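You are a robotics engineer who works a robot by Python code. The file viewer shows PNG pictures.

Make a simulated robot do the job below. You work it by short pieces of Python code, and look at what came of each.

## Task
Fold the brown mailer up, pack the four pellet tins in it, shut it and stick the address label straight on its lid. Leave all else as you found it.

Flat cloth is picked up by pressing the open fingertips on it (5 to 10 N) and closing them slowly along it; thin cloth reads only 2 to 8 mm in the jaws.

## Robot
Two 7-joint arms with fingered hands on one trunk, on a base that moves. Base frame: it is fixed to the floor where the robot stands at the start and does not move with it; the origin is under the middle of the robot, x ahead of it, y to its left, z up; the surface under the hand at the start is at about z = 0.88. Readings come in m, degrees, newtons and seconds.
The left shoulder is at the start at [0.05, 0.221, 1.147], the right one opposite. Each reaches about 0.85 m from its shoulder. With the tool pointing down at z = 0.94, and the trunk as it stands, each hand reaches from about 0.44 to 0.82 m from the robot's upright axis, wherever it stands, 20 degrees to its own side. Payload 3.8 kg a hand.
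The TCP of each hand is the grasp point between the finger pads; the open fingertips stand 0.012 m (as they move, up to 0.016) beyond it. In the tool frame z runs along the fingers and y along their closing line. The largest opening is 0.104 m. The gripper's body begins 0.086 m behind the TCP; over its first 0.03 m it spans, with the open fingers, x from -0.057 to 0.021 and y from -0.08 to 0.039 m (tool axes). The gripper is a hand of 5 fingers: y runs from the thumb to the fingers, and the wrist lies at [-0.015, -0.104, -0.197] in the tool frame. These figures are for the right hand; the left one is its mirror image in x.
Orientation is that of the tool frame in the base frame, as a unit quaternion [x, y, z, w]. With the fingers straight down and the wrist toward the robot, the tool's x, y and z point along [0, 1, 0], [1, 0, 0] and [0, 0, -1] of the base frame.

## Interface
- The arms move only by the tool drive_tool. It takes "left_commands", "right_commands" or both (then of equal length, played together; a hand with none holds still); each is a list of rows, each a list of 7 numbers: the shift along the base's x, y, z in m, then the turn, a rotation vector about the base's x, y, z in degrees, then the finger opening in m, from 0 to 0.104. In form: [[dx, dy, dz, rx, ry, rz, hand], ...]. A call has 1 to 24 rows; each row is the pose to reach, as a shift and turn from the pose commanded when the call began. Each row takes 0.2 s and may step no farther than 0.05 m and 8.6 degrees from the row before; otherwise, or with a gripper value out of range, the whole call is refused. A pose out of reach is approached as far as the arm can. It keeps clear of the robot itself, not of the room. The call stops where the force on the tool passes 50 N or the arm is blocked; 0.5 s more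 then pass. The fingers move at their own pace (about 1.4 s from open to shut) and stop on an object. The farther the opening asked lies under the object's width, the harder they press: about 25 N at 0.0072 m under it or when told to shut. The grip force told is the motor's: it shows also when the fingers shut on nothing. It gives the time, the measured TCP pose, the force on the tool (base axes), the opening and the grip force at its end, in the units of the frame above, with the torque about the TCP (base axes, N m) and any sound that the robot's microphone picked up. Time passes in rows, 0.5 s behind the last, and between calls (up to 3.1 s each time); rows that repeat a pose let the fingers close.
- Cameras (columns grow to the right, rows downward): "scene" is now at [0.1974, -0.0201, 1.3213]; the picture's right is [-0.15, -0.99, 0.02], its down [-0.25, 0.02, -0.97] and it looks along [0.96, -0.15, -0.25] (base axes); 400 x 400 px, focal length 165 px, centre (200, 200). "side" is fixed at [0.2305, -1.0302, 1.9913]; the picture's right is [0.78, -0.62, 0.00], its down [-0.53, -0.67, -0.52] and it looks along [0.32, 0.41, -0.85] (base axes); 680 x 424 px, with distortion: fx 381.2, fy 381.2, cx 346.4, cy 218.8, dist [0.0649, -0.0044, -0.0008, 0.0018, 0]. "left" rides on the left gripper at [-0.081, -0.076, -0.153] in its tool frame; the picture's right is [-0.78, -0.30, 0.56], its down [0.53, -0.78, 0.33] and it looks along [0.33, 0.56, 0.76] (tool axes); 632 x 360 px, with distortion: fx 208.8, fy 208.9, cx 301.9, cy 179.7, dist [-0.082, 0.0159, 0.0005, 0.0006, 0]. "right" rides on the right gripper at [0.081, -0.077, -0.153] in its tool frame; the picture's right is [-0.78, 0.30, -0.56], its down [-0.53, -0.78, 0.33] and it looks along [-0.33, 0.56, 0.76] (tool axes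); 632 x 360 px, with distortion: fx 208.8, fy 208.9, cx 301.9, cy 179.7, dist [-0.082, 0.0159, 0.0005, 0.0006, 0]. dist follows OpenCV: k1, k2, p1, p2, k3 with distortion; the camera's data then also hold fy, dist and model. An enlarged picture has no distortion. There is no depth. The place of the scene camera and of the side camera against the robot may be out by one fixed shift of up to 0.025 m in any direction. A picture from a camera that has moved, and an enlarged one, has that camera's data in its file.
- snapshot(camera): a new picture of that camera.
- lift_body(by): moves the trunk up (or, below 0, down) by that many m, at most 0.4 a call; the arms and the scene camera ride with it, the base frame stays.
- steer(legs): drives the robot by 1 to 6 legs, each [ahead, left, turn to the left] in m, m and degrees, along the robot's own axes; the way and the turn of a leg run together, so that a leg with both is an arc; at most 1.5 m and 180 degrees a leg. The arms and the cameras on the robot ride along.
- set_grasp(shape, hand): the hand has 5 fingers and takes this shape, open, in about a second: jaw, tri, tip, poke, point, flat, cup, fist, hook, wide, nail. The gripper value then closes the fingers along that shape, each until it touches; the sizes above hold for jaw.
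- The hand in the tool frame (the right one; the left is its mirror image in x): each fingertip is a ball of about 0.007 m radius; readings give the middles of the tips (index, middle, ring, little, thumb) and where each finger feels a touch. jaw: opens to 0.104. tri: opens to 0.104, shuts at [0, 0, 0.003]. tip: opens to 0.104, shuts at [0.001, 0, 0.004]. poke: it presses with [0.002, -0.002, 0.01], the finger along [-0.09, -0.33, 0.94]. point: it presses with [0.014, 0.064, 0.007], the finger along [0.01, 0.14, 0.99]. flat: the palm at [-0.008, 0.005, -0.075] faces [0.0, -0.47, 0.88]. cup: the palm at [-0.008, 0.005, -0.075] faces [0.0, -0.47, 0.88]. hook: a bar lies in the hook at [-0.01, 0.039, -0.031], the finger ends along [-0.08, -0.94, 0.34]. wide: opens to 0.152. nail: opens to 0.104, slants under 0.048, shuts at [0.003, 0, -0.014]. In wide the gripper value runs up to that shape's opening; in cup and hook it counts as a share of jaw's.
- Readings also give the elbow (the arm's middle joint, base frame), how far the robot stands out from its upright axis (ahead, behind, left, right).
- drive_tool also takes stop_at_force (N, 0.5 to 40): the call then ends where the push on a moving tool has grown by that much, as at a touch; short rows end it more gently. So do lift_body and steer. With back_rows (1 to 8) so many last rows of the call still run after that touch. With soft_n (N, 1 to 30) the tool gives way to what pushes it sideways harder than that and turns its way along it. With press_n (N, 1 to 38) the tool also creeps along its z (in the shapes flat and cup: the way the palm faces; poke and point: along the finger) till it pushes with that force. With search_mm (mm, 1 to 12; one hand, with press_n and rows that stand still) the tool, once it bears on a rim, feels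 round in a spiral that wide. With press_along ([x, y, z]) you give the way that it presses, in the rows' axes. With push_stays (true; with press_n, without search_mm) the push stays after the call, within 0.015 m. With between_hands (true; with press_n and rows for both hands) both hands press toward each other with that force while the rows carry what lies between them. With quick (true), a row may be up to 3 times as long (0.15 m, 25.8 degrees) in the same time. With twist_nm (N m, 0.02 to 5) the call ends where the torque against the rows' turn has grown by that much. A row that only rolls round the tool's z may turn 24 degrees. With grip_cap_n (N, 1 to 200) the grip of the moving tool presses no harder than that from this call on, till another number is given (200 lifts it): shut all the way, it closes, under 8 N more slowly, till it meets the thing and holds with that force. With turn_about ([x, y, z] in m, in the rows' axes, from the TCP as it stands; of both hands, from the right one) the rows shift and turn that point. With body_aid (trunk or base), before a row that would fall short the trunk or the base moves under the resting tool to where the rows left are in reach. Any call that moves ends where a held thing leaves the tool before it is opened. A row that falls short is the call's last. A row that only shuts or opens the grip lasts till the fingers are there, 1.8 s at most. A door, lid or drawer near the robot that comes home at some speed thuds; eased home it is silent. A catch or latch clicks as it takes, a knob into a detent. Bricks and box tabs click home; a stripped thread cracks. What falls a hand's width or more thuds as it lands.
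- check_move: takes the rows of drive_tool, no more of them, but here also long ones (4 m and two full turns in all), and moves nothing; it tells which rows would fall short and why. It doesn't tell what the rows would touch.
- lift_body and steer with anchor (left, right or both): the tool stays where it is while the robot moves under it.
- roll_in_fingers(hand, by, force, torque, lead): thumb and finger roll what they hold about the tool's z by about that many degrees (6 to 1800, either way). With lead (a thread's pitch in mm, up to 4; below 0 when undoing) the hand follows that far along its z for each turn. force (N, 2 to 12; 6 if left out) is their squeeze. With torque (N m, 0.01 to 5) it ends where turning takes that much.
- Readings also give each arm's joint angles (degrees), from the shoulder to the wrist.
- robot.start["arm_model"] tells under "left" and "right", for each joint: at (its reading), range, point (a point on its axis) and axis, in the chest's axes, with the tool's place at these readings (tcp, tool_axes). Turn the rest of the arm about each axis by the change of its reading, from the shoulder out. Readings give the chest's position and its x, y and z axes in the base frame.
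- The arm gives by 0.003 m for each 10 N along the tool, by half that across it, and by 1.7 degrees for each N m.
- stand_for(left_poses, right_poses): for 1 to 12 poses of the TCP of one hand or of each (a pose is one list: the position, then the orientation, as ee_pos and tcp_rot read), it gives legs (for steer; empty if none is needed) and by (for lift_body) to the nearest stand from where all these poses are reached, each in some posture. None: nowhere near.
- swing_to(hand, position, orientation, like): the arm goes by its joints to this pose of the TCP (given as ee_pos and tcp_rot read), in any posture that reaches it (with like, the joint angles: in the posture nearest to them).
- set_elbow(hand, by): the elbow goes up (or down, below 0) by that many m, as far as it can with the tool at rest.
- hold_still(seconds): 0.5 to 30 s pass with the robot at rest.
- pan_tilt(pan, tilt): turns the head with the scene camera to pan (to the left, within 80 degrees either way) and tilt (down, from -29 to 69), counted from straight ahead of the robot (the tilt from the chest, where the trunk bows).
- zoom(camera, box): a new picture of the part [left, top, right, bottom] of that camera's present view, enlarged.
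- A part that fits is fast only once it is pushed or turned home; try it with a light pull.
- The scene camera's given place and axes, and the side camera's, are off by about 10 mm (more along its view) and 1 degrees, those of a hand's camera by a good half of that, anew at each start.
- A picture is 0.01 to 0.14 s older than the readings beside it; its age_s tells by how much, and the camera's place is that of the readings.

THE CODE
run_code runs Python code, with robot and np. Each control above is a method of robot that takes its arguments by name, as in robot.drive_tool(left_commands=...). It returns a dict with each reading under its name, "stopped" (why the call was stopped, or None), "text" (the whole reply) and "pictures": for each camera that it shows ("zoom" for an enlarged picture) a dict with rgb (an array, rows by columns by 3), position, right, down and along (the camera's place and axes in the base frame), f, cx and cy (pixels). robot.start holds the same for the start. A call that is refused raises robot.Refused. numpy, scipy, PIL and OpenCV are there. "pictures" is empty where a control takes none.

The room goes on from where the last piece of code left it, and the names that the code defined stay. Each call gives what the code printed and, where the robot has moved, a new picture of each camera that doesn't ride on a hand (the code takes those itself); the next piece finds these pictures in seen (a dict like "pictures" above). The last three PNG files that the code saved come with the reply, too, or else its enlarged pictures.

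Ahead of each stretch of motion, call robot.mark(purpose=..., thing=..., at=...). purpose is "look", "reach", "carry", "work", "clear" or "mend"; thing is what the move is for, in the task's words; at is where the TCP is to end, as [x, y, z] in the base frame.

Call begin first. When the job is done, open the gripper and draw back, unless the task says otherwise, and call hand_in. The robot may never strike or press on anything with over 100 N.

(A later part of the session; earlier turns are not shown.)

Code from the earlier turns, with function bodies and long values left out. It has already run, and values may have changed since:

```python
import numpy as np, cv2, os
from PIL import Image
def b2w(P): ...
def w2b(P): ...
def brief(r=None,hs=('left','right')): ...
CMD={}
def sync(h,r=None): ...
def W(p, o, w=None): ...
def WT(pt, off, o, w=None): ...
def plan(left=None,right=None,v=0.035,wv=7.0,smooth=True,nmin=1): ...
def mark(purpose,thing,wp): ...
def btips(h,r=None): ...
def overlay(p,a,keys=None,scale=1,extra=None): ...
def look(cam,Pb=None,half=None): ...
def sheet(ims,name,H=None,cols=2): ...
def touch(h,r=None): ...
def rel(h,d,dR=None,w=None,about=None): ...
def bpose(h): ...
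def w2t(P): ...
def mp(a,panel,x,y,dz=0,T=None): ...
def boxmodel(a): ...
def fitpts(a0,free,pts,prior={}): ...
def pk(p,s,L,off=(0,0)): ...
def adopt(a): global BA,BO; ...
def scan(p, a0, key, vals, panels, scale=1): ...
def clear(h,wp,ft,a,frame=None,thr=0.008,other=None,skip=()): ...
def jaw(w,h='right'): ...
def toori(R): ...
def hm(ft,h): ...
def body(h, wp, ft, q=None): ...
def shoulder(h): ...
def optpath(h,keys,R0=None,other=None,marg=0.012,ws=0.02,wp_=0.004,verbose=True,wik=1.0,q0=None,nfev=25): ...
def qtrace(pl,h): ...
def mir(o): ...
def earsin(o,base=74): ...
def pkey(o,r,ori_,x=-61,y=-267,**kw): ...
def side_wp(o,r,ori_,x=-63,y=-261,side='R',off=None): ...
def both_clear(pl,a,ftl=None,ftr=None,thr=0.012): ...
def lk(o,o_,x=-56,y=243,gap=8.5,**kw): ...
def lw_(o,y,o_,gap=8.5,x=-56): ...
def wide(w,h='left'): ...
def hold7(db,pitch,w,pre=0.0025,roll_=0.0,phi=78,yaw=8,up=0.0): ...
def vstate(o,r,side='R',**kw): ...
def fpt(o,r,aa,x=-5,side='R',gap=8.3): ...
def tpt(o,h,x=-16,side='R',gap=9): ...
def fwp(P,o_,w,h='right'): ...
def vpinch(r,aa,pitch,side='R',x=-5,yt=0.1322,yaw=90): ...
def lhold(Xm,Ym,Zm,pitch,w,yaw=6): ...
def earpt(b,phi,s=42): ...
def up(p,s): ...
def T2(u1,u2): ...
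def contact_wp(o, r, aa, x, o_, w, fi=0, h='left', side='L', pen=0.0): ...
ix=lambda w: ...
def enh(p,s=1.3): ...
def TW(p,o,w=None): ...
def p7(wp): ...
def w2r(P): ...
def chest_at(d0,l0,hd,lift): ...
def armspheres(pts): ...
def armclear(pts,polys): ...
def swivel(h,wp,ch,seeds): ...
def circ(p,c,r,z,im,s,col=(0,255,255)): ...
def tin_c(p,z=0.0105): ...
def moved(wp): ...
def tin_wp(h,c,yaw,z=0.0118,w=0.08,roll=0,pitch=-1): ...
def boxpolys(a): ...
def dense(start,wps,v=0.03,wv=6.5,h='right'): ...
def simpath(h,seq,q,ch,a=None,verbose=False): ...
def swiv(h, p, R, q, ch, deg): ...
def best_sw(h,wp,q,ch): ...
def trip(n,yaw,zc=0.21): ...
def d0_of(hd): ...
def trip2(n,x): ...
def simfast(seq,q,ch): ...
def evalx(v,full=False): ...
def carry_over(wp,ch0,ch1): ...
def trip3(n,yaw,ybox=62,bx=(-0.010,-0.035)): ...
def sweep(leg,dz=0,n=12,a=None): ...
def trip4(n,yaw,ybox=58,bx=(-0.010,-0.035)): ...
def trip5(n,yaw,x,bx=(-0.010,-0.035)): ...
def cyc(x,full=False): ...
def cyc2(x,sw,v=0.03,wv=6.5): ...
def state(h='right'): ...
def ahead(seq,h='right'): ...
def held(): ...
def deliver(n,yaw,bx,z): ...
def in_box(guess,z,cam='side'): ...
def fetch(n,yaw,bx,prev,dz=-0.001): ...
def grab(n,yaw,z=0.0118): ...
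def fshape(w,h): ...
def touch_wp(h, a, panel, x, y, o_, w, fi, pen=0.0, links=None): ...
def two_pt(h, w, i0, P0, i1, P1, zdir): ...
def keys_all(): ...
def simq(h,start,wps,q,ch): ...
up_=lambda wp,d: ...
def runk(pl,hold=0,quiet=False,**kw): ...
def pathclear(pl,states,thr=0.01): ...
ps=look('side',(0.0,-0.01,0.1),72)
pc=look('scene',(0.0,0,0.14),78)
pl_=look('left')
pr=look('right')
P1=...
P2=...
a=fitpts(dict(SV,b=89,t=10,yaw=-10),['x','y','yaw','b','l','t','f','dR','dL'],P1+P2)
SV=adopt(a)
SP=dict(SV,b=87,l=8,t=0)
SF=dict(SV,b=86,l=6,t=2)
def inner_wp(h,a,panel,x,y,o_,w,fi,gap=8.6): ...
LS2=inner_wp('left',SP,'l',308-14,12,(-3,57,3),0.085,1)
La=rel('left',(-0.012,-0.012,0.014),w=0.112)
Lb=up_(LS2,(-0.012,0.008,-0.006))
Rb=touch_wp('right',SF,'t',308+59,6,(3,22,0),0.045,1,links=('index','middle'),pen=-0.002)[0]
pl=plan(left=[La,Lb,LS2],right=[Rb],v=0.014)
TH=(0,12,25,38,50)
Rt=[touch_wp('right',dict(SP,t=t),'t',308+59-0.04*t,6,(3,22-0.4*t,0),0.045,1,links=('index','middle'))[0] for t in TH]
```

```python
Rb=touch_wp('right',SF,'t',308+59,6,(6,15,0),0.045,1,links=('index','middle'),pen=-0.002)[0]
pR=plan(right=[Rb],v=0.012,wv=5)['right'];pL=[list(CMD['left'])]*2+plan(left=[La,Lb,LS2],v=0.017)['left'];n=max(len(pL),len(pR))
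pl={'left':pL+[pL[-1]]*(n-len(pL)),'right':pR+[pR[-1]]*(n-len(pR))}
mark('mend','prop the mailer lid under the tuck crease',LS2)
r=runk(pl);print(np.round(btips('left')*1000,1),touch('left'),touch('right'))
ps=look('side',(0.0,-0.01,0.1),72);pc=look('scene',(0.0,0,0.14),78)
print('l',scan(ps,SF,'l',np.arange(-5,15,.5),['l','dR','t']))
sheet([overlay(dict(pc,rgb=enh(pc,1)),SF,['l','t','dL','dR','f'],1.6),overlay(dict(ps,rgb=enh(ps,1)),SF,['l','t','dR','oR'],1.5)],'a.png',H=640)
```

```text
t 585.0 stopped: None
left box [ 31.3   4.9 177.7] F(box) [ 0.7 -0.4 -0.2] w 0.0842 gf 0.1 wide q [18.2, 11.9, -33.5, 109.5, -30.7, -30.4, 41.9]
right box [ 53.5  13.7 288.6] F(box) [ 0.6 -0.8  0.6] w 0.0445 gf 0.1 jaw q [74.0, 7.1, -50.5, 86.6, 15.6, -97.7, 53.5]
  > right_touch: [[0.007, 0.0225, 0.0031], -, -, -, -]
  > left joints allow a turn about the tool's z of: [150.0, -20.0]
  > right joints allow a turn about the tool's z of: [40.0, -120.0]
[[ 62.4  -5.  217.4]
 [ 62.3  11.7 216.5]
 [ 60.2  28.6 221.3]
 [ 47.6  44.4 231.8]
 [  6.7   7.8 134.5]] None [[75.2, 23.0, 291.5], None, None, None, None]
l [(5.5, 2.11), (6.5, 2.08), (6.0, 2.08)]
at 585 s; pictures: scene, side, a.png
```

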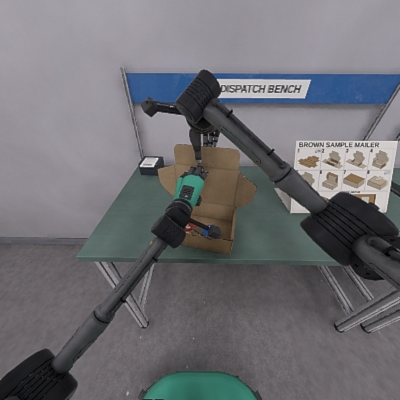

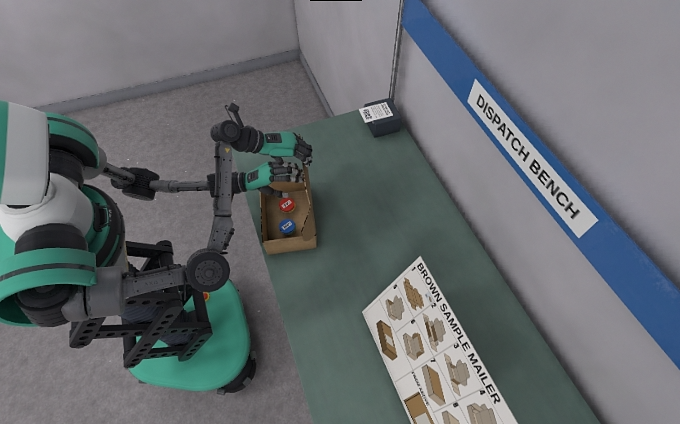

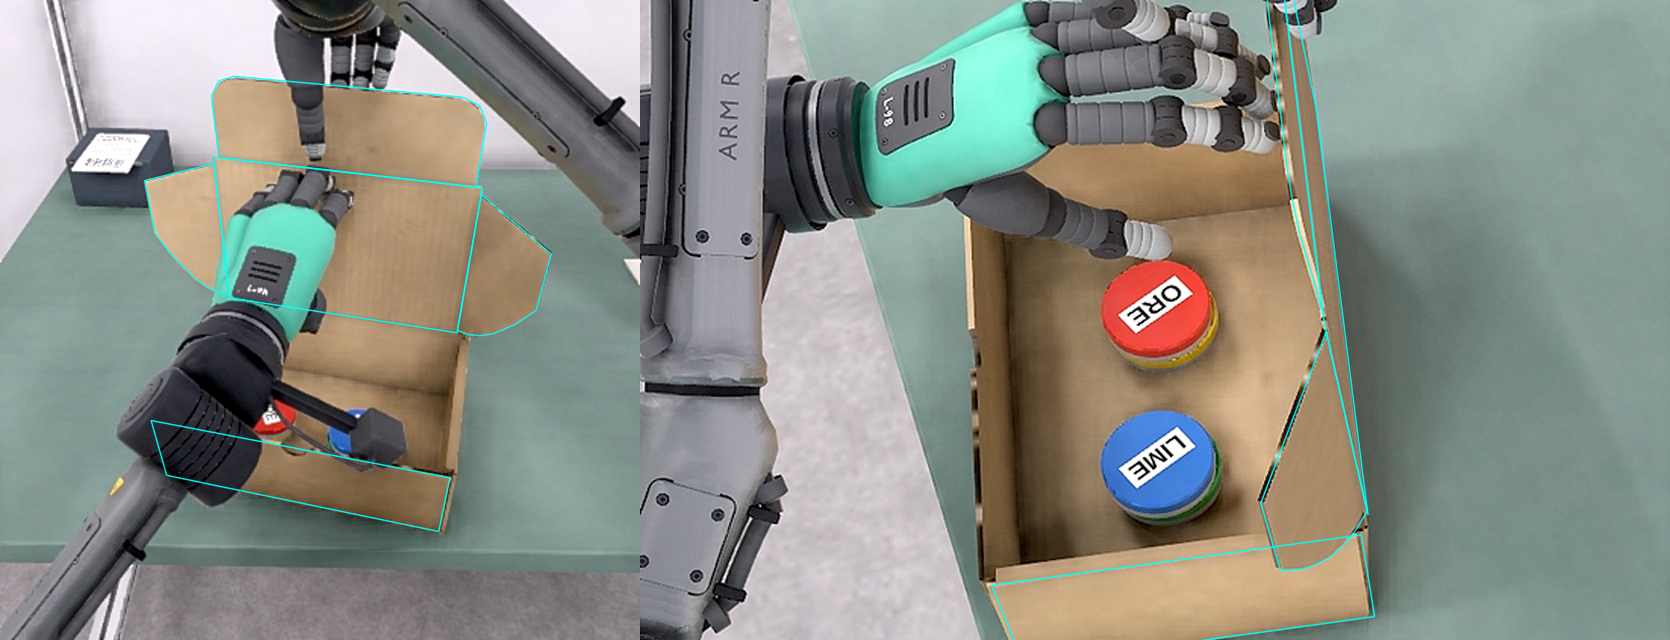

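```python
SP=dict(SV,b=87,l=8.5,t=0)
Rt=[touch_wp('right',dict(SP,t=t),'t',308+59-0.08*t,1,(2,13-0.26*t,0),0.045,1,links=('index','middle'))[0] for t in TH]
mark('work','fold the tuck flap of the mailer',Rt[-1])
r=runk(plan(right=Rt,v=0.007),stop_at_force=11);brief(hs=('left',));print(touch('right'),touch('left'))
ps=look('side',(0.0,-0.01,0.1),72);pc=look('scene',(0.0,0,0.14),78);a=dict(SP,t=50)
sheet([overlay(dict(pc,rgb=enh(pc,1)),a,['l','t','dL','dR','f'],1.6),overlay(dict(ps,rgb=enh(ps,1)),a,['l','t','dR','oR'],1.5)],'a.png',H=640)
```

```text
t 588.1 stopped: None
right box [ -1.   10.2 278.4] F(box) [8.1 0.3 5.1] w 0.046 gf 0.1 jaw q [83.8, 10.5, -60.2, 86.5, 39.0, -106.4, 67.2]
  > left_touch: [[-0.0018, 0.0554, 0.0099], [0.0106, 0.0695, -0.0379], -, -, -]
  > right_touch: [[0.0063, 0.0257, 0.0088], [-0.0085, 0.0296, 0.0102], -, -, -]
  > right joints allow a turn about the tool's z of: [70.0, -130.0]
t 588.1 stopped: None
left box [ 29.5   3.3 176.8] F(box) [-8.8  1.  -4.6] w 0.0828 gf 0.1 wide q [17.1, 11.6, -33.2, 109.5, -32.1, -29.2, 42.5]
  > left_touch: [[-0.0018, 0.0554, 0.0099], [0.0106, 0.0695, -0.0379], -, -, -]
  > right_touch: [[0.0063, 0.0257, 0.0088], [-0.0085, 0.0296, 0.0102], -, -, -]
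  > right joints allow a turn about the tool's z of: [70.0, -130.0]
[[24.6, 17.4, 269.9], [29.0, 2.7, 268.5], None, None, None] [[67.4, -2.6, 218.0], [35.4, 9.6, 256.2], None, None, None]
at 588 s; pictures: scene, side, a.png
```

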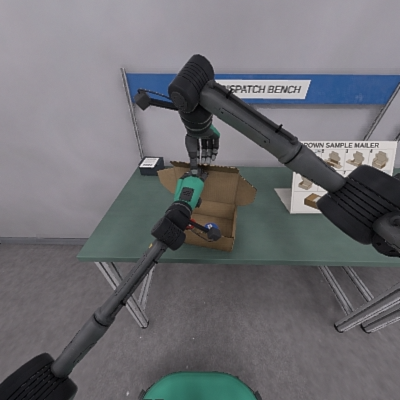

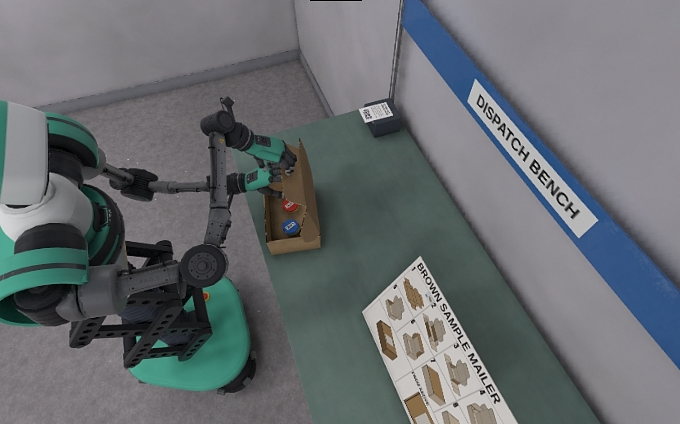

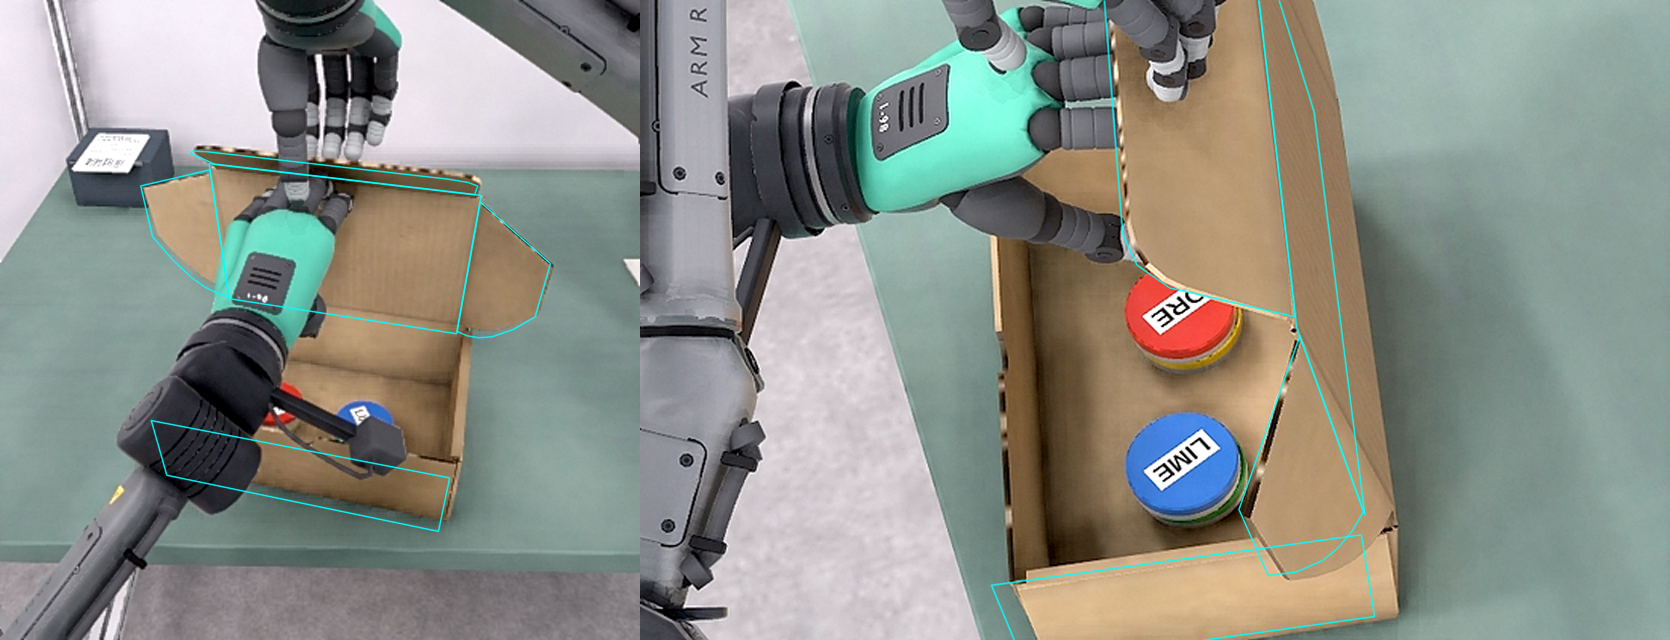

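```python
ps=look('side',(0.0,-0.01,0.1),72);pc=look('scene',(0.0,0,0.14),78)
Image.fromarray(enh(ps,2.2)).save('a.png');Image.fromarray(enh(pc,2.6)).save('b.png')
```

```text
at 588 s; pictures: a.png, b.png
```

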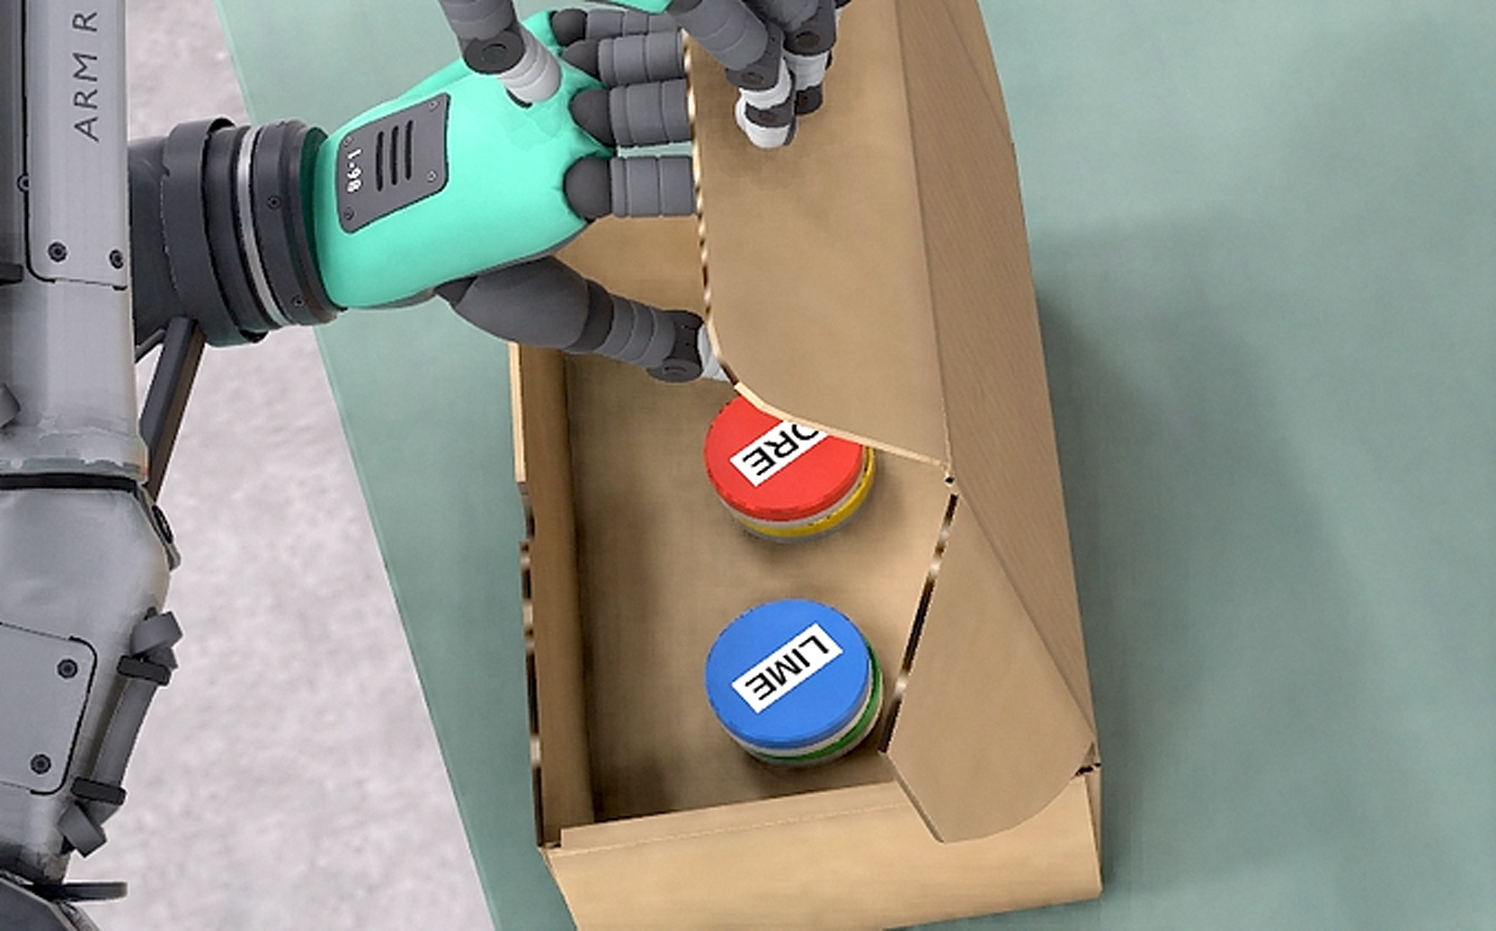

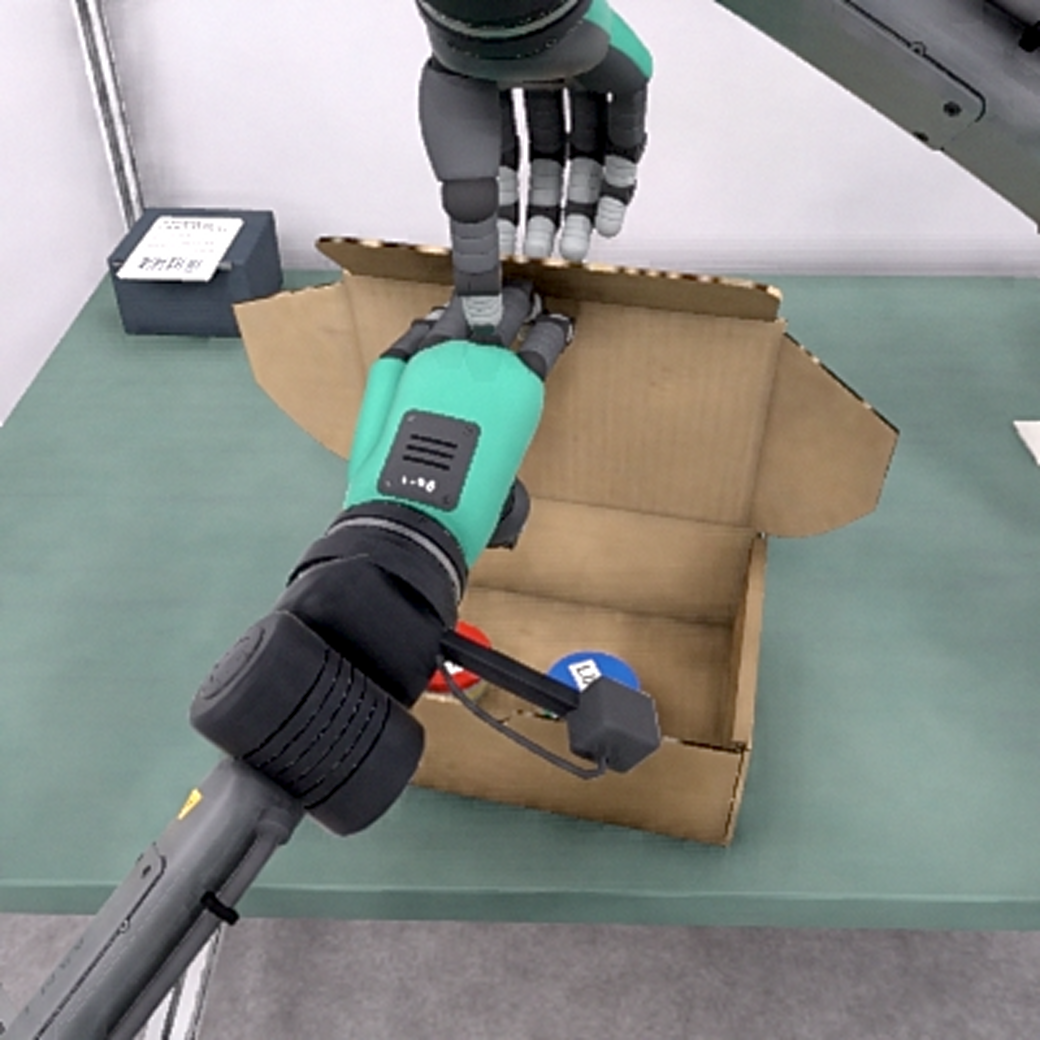

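```python
P1=pk(ps,2.2,[(1100,896,'base',79.5,-122),(1099,768,'oR',79.5,-198.5),(546,852,'oR',-79.5,-198.5),(950,478,'l',308,-109),(885,753,'dR',278,-178),(938,840,'dR',222,-178),(738,387,'t',380,-86)])
P2=pk(pc,2.6,[(729,845,'base',-79.5,-122),(748,746,'oR',-79.5,-198.5),(897,432,'dR',278,-178),(235,305,'dL',278,178),(784,322,'l',308,-110),(345,275,'l',308,110),(768,286,'t',380,-86),(322,238,'t',380,86),(878,506,'dR',222,-178)])
a=fitpts(dict(SV,b=89,t=45),['x','y','yaw','b','l','t','dR','dL'],P1+P2);SV=adopt(a)
bO=in_box((0.0,0.05),0.0235);bL=in_box((-0.01,-0.034),0.0235)
print(np.round(btips('right')*1000,1),touch('right'))
LA=WT((-0.002,0.049,0.031),(wide(0.0)[0]+wide(0.0)[1]+wide(0.0)[4])/3,(-14,2,0),0.004)
l1=rel('left',(-0.022,0.004,-0.036),dR=(0,3,0),w=0.075);l2=W((-0.02,0.035,0.095),(-9,30,2),0.04);l3=up_(LA,(-0.002,0,0.022));l4=up_(LA,(0,0,0.004))
TT=(55,68,80,92,100);lam0=SV['l']
Rt=[touch_wp('right',dict(SV,t=t),'t',308+54,1,(3,0.2*(t-45),0),0.045,1,links=('index','middle'))[0] for t in TT]
pL=plan(left=[l1,l2,l3,l4],v=0.02,wv=6)['left'];n=len(pL);pR=[list(CMD['right'])]*2+plan(right=Rt,v=0.01,nmin=n-2)['right'];print(n,len(pR))
pl={'left':pL+[pL[-1]]*(len(pR)-n),'right':pR};qtrace(pl,'left');qtrace(pl,'right')
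pathclear(pl,lambda s:dict(SV,t=SV['t']+(100-SV['t'])*max(0,(s*(len(pR)-1)-1)/(len(pR)-2))),thr=0.006)
```

```text
{'x': 10.8, 'y': -2.9, 'yaw': 0.9, 'b': 88.4, 'l': 11.4, 't': 41.8, 'dR': 30.0, 'dL': -1.6} err [ 2.5  3.5  2.7  0.6  0.3  1.9 14.   1.4  1.5  1.   1.6  0.4  1.6 12.6  8.7  3.2]
[-5.7 50.1 23.5] [30.3 13.8]
[-10.7 -35.6  23.5] [34.  13.9]
[[ 16.9  20.3 274.6]
 [ 19.8   2.9 274.2]
 [ 18.5 -13.6 279.2]
 [ 21.5 -28.9 289.9]
 [-41.7  12.3 275.1]] [[14.1, 20.1, 269.9], [18.2, 5.4, 268.5], None, None, None]
12 12
left 12 rows worst 0.0 qmin [ 13  13 -44  91 -32 -71  17] qmax [ 43  27 -33 114  32 -30  43] end [ 43  22 -44  91  31 -69  17] maxstep 9.0
right 12 rows worst 0.0002 qmin [  77   10  -68   86   28 -107   67] qmax [  84   17  -60  102   39 -102   75] end [  77   17  -68  102   28 -102   75] maxstep 3.0
0 {'right': {'ring3-t': 3, 'middle3-t': -1, 'index3-t': -1}}
1 {'right': {'ring3-t': 3, 'middle3-t': -1, 'index3-t': -1}}
2 {'right': {'ring3-t': 3, 'middle3-t': -1, 'index3-t': -1}}
3 {'right': {'ring3-t': 4, 'middle3-t': -1, 'index3-t': -1}}
4 {'right': {'ring3-t': 4, 'middle3-t': 0, 'index3-t': 0}}
5 {'right': {'ring3-t': 4, 'middle3-t': -1, 'index3-t': 0}}
6 {'right': {'ring3-t': 4, 'middle3-t': 0, 'index3-t': 0}}
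7 {'right': {'ring3-t': 4, 'middle3-t': 0, 'index3-t': 0}}
8 {'right': {'ring3-t': 4, 'middle3-t': 0, 'index3-t': 0}}
9 {'right': {'ring3-t': 4, 'middle3-t': 0, 'index3-t': 0}}
10 {'left': {'camera-other': 0, 'wrist-other': 4}, 'right': {'ring3-t': 4, 'middle3-t': 0, 'index3-t': 1, 'thumb2-other': 0, 'thumb1-other': 4, 'thumb3-other': 0}}
11 {'left': {'camera-other': 4}, 'right': {'ring3-t': 4, 'middle3-t': 0, 'index3-t': 1, 'thumb2-other': 4, 'thumb3-other': 4}}
at 588 s; pictures: 1558_zoom.png, 1560_zoom.png
```

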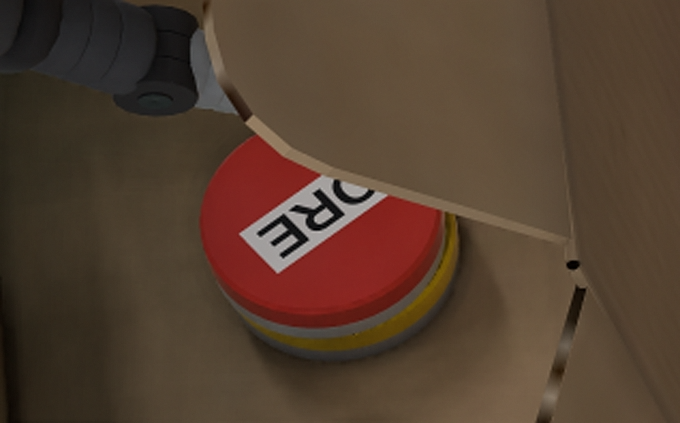

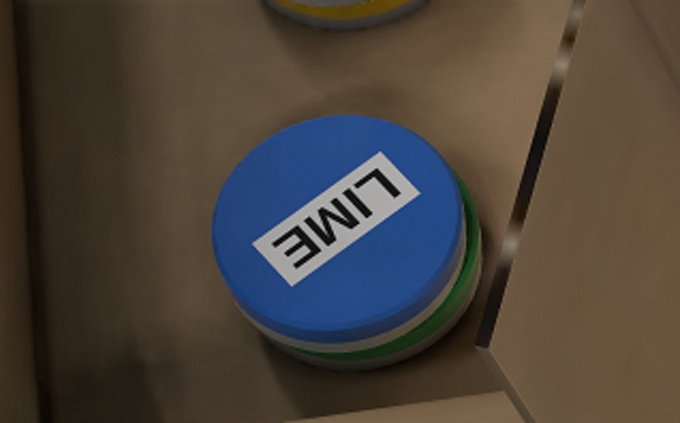

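```python
SV['t']=36.5
LA=WT((-0.004,0.050,0.031),(wide(0.0)[0]+wide(0.0)[1]+wide(0.0)[4])/3,(-26,5,0),0.004)
l2=W((-0.025,0.04,0.092),(-15,30,2),0.04);l3=up_(LA,(-0.002,0,0.02));l4=up_(LA,(0,0,0.003))
TT=(48,62,76,89,100)
Rt=[touch_wp('right',dict(SV,t=t),'t',308+51,3,(3,0.2*(t-40),0),0.045,1,links=('index','middle'))[0] for t in TT]
pL=plan(left=[l1,l2,l3,l4],v=0.02,wv=6)['left'];n=len(pL);pR=[list(CMD['right'])]*2+plan(right=Rt,v=0.008,nmin=n-2)['right'];print(n,len(pR))
pl={'left':pL+[pL[-1]]*(len(pR)-n),'right':pR}
pathclear(pl,lambda s:dict(SV,t=SV['t']+(100-SV['t'])*max(0,(s*(len(pR)-1)-1)/(len(pR)-2))),thr=0.002)
mark('work','fold the tuck flap of the mailer',Rt[-1])
r=runk(pl);print(touch('right'),touch('left'),np.round(btips('left')*1000,1))
ps=look('side',(0.0,-0.01,0.1),72);pc=look('scene',(0.0,0,0.14),78);a=dict(SV,t=100)
sheet([overlay(dict(pc,rgb=enh(pc,1)),a,['l','t','dL','dR','f'],1.6),overlay(dict(ps,rgb=enh(ps,1)),a,['l','t','dR','oR'],1.5),enh(look('left',(0,0.05,0.03),70))],'a.png',H=560)
```

```text
12 12
0 {'right': {'ring3-t': -2, 'middle3-t': -6, 'index3-t': -6}}
1 {'right': {'ring3-t': -2, 'middle3-t': -6, 'index3-t': -6}}
2 {'right': {'ring3-t': 0, 'middle3-t': -4, 'index3-t': -4}}
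3 {'right': {'ring3-t': 1, 'middle3-t': -4, 'index3-t': -4}}
4 {'right': {'ring3-t': 1, 'middle3-t': -3, 'index3-t': -3}}
5 {'right': {'ring3-t': 1, 'middle3-t': -3, 'index3-t': -3}}
6 {'right': {'ring3-t': 2, 'middle3-t': -2, 'index3-t': -2}}
7 {'right': {'middle3-t': -2, 'index3-t': -2}}
8 {'right': {'middle3-t': -1, 'index3-t': -1}}
9 {'right': {'middle3-t': -1, 'index3-t': 0}}
10 {'right': {'middle3-t': 0, 'index3-t': 0}}
11 {'right': {'middle3-t': 0, 'index3-t': 1}}
t 591.2 stopped: None
left box [-7.1 50.8 40.7] F(box) [-0.3  0.6  4.5] w 0.0069 gf 9.5 wide q [48.7, 30.0, -51.7, 90.7, 47.7, -58.6, 6.7]
right box [-30.8  12.  221.3] F(box) [ 1.3 -0.9  6.1] w 0.0457 gf 0.0 jaw q [79.1, 17.4, -70.5, 101.9, 29.0, -100.8, 76.6]
  > left_touch: [-, -, -, -, [-0.0032, -0.0137, 0.0118]]
  > right_touch: [[0.0056, 0.0256, 0.0067], [-0.0083, 0.0281, 0.0096], -, -, -]
  > left joints allow a turn about the tool's z of: [90.0, -40.0]
  > right joints allow a turn about the tool's z of: [120.0, -180.0]
[[-4.7, 19.1, 220.2], [-0.9, 5.4, 217.9], None, None, None] [None, None, None, None, [-19.9, 53.5, 27.8]] [[  0.   41.5  37.2]
 [  6.   56.6  38.2]
 [ 13.8  70.7  41.1]
 [ 20.8  85.5  53.9]
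 [-16.8  55.3  37.3]]
at 592 s; pictures: scene, side, a.png
```

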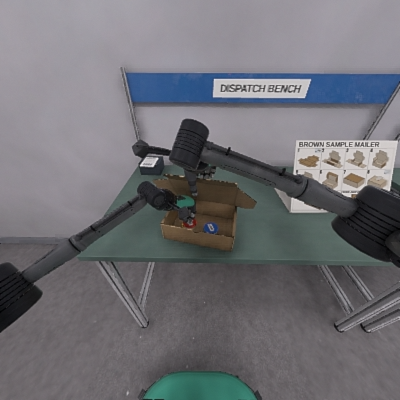

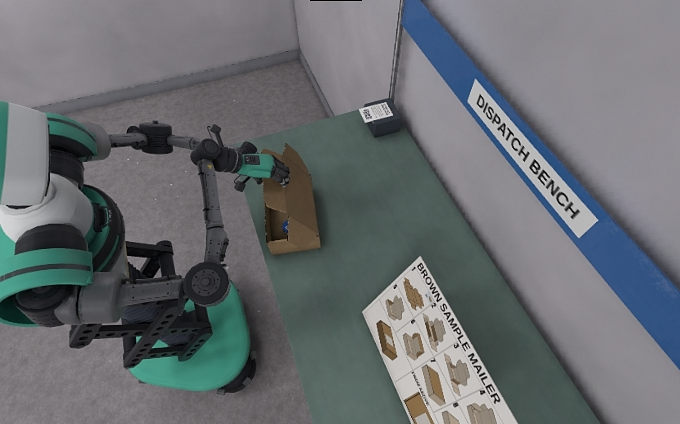

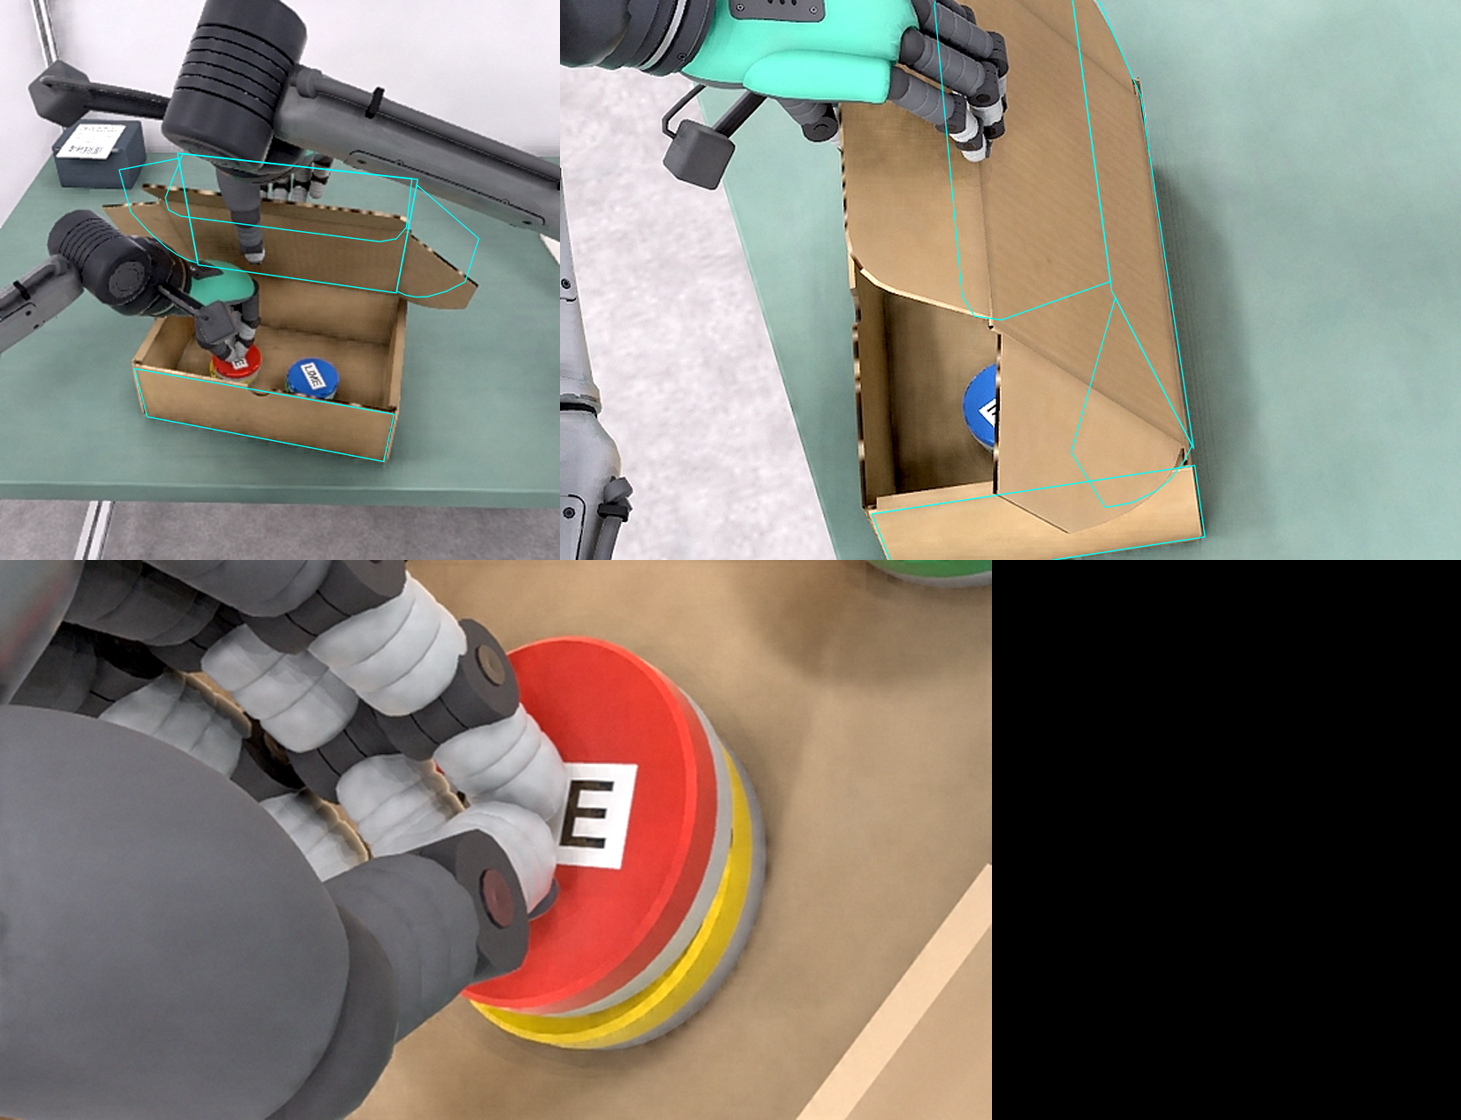

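```python
print(scan(ps,SV,'l',np.arange(15,45,1.),['l','dR']))
wT=0.098
def thumb_wp(P,pitch,w=wT,yaw=3,h='right'): return WT(P,fshape(w,h)[4],(yaw,pitch,0),w)
r1=rel('right',(0.006,-0.003,0.04),w=0.06);r2=thumb_wp((-0.048,0.0,0.29),14,0.085);r3=thumb_wp((-0.036,-0.003,0.308),14)
l5=up_(CMD['left'],(0,0,-0.008))
pl=plan(left=[l5],right=[r1,r2,r3],v=0.016);qtrace(pl,'right');pathclear({'right':pl['right']},lambda s:dict(SV,l=30-12*min(1,2.5*s),t=45-19*min(1,2.5*s)),thr=0.006)
mark('mend','take the tuck flap of the mailer by its free edge',r3)
r=runk(pl);print(touch('right'),touch('left'),np.round(btips('right')*1000,1))
ps=look('side',(0.0,-0.01,0.14),78);pc=look('scene',(0.0,0,0.16),78);pr=look('right')
Image.fromarray(enh(ps,2.2)).save('a.png');Image.fromarray(enh(pc,2.6)).save('b.png');Image.fromarray(enh(pr,2.4)).save('c.png')
```

```text
[(33.0, 2.41), (34.0, 2.11), (32.0, 1.96)]
right 8 rows worst 0.0 qmin [  80   16  -70   91   30 -103   66] qmax [  89   17  -64  101   35 -100   75] end [  89   16  -64   91   35 -100   66] maxstep 3.0
0 {'right': {'thumb2-t': 3, 'thumb3-t': -3}}
t 592.9 stopped: stopped in row 4 (left hand): the held thing left the tool; the commanded pose is now the measured one
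left box [-4.2 50.3 40.8] F(box) [ 0.9 -0.3  4.2] w 0.0019 gf 0.0 wide q [48.8, 29.8, -51.7, 90.7, 47.4, -58.6, 6.8]
right box [-25.5   9.  242.2] F(box) [-0.1  0.4  1. ] w 0.0672 gf 0.0 jaw q [80.4, 16.9, -68.0, 101.0, 30.4, -102.3, 74.4]
  > left_touch: [-, -, -, -, [-0.005, -0.0126, 0.0126]]
  > right_touch: [-, [-0.0108, 0.0365, 0.0066], -, -, -]
  > left joints allow a turn about the tool's z of: [90.0, -50.0]
  > right joints allow a turn about the tool's z of: [110.0, -170.0]
  > stopped in row 4 (left hand): the held thing left the tool; the commanded pose is now the measured one
[None, [12.2, 0.3, 243.2], None, None, None] [None, None, None, None, [-16.7, 50.9, 27.2]] [[ 16.4  17.3 246.5]
 [ 17.    0.9 247.3]
 [ 16.8 -15.3 250.8]
 [ 15.3 -31.3 263.6]
 [-64.7   6.4 230.5]]
at 593 s; pictures: scene, side, a.png, b.png, c.png
```

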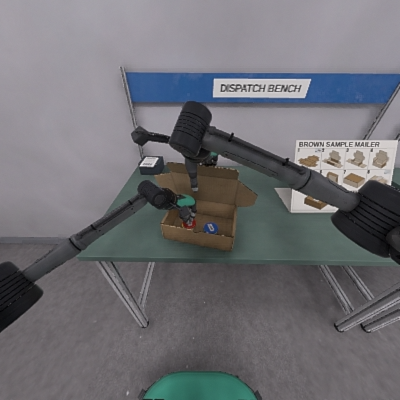

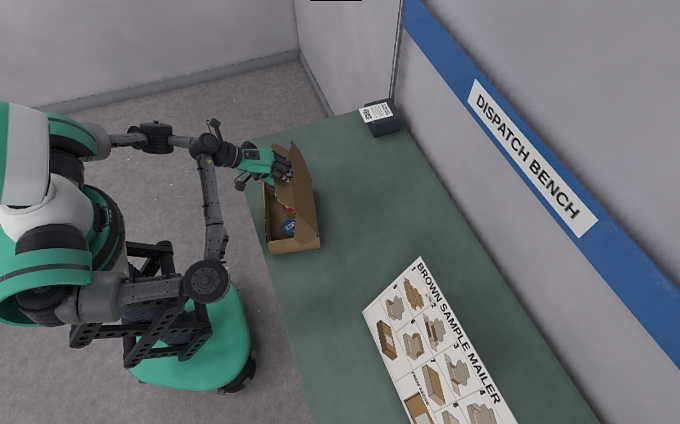

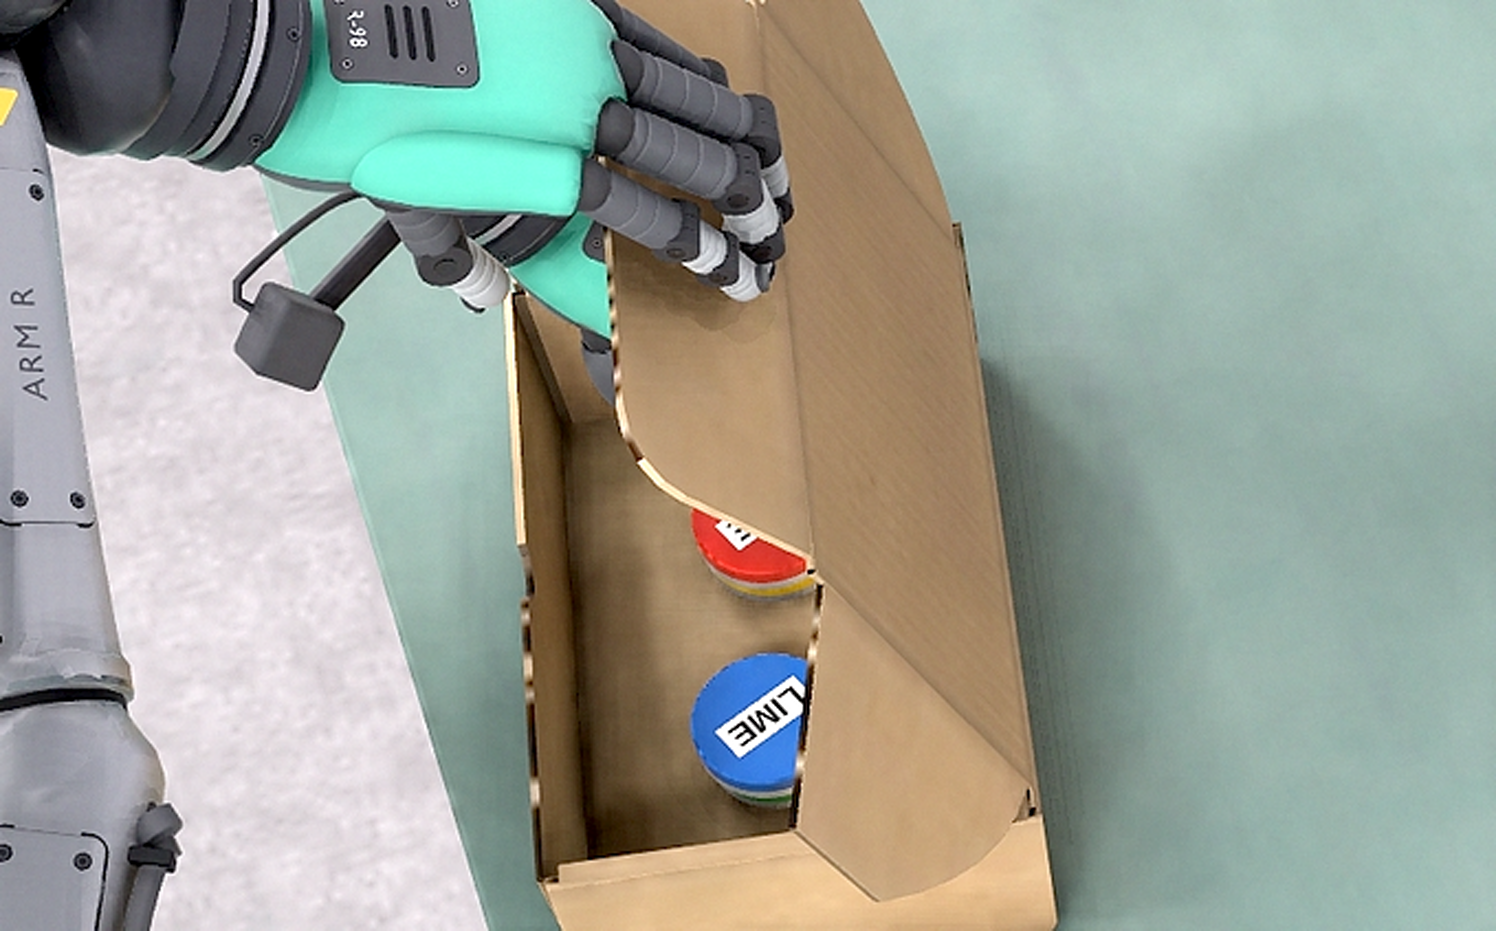

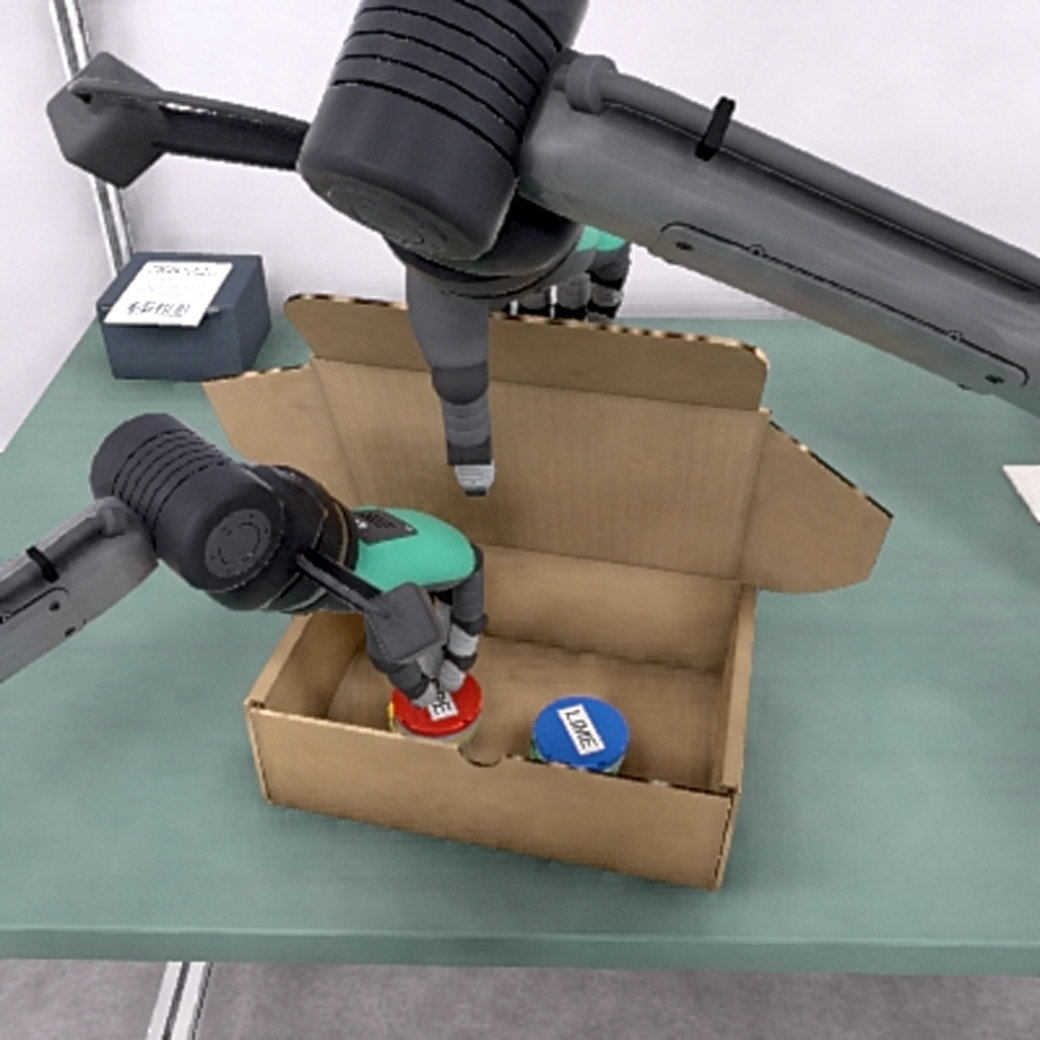

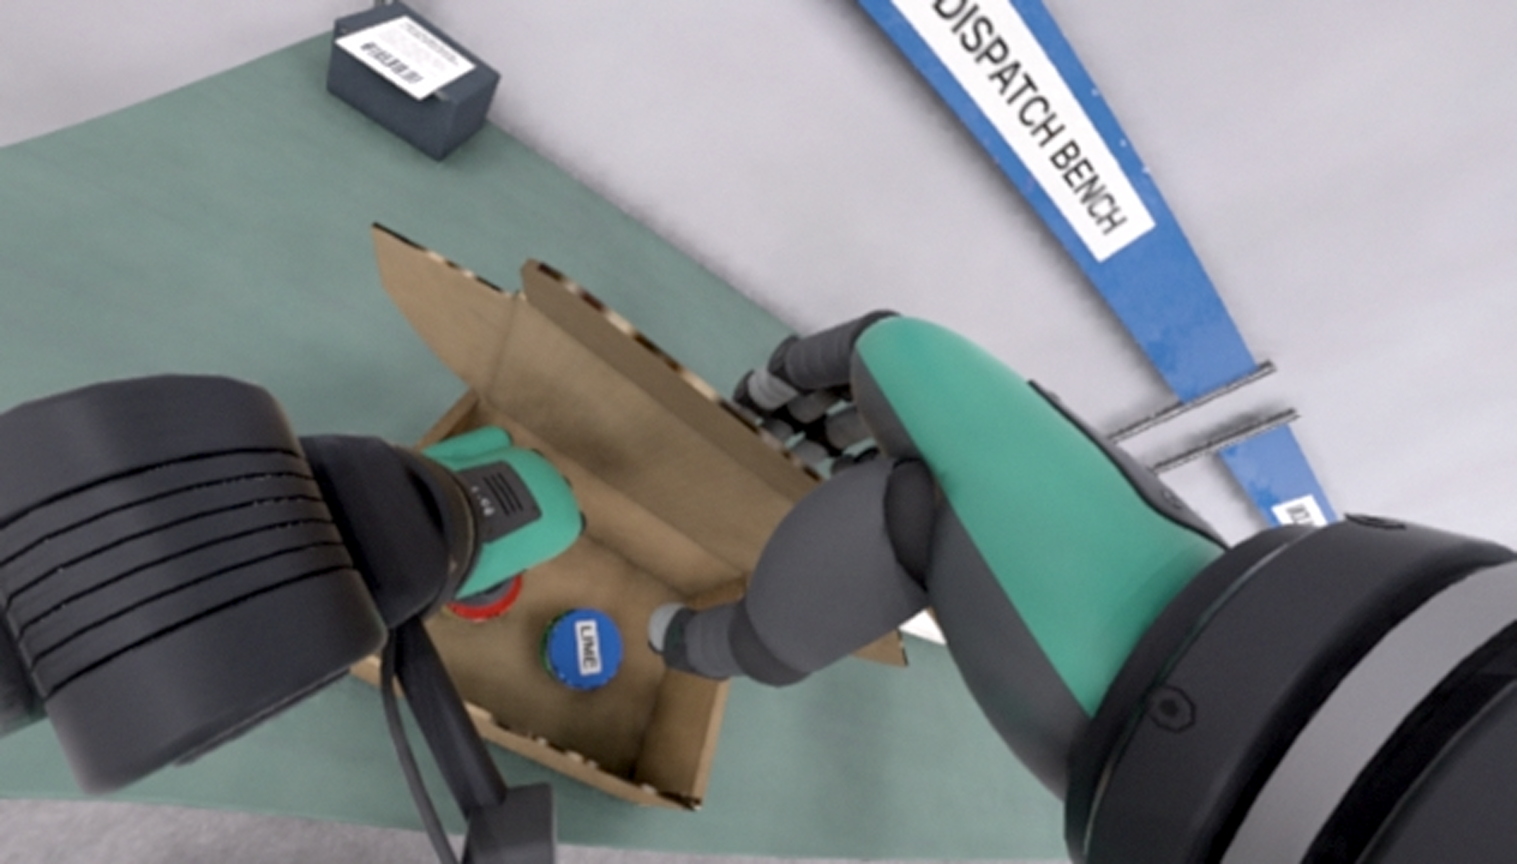

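```python
from PIL import Image
ps=look('side',(0.04,0,0.16),110); pc=look('scene',(0.05,0,0.17),90); pr=look('right'); pl_=look('left')
print([p['rgb'].shape for p in (ps,pc,pr,pl_)])
Image.fromarray(ps['rgb']).save('/tmp/a.png');Image.fromarray(pc['rgb']).save('/tmp/b.png')
Image.fromarray(np.vstack([cv2.resize(pr['rgb'],None,fx=1.6,fy=1.6),cv2.resize(pl_['rgb'],None,fx=1.6,fy=1.6)])).save('/tmp/c.png')
brief()
```

```text
[(423, 680, 3), (400, 400, 3), (360, 632, 3), (360, 632, 3)]
t 592.9 stopped: stopped in row 4 (left hand): the held thing left the tool; the commanded pose is now the measured one
left box [-4.2 50.3 40.8] F(box) [ 0.9 -0.3  4.2] w 0.0019 gf 0.0 wide q [48.8, 29.8, -51.7, 90.7, 47.4, -58.6, 6.8]
right box [-25.5   9.  242.2] F(box) [-0.1  0.4  1. ] w 0.0672 gf 0.0 jaw q [80.4, 16.9, -68.0, 101.0, 30.4, -102.3, 74.4]
  > left_touch: [-, -, -, -, [-0.005, -0.0126, 0.0126]]
  > right_touch: [-, [-0.0108, 0.0365, 0.0066], -, -, -]
  > left joints allow a turn about the tool's z of: [90.0, -50.0]
  > right joints allow a turn about the tool's z of: [110.0, -170.0]
  > stopped in row 4 (left hand): the held thing left the tool; the commanded pose is now the measured one
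at 593 s; pictures: a.png, b.png, c.png
```

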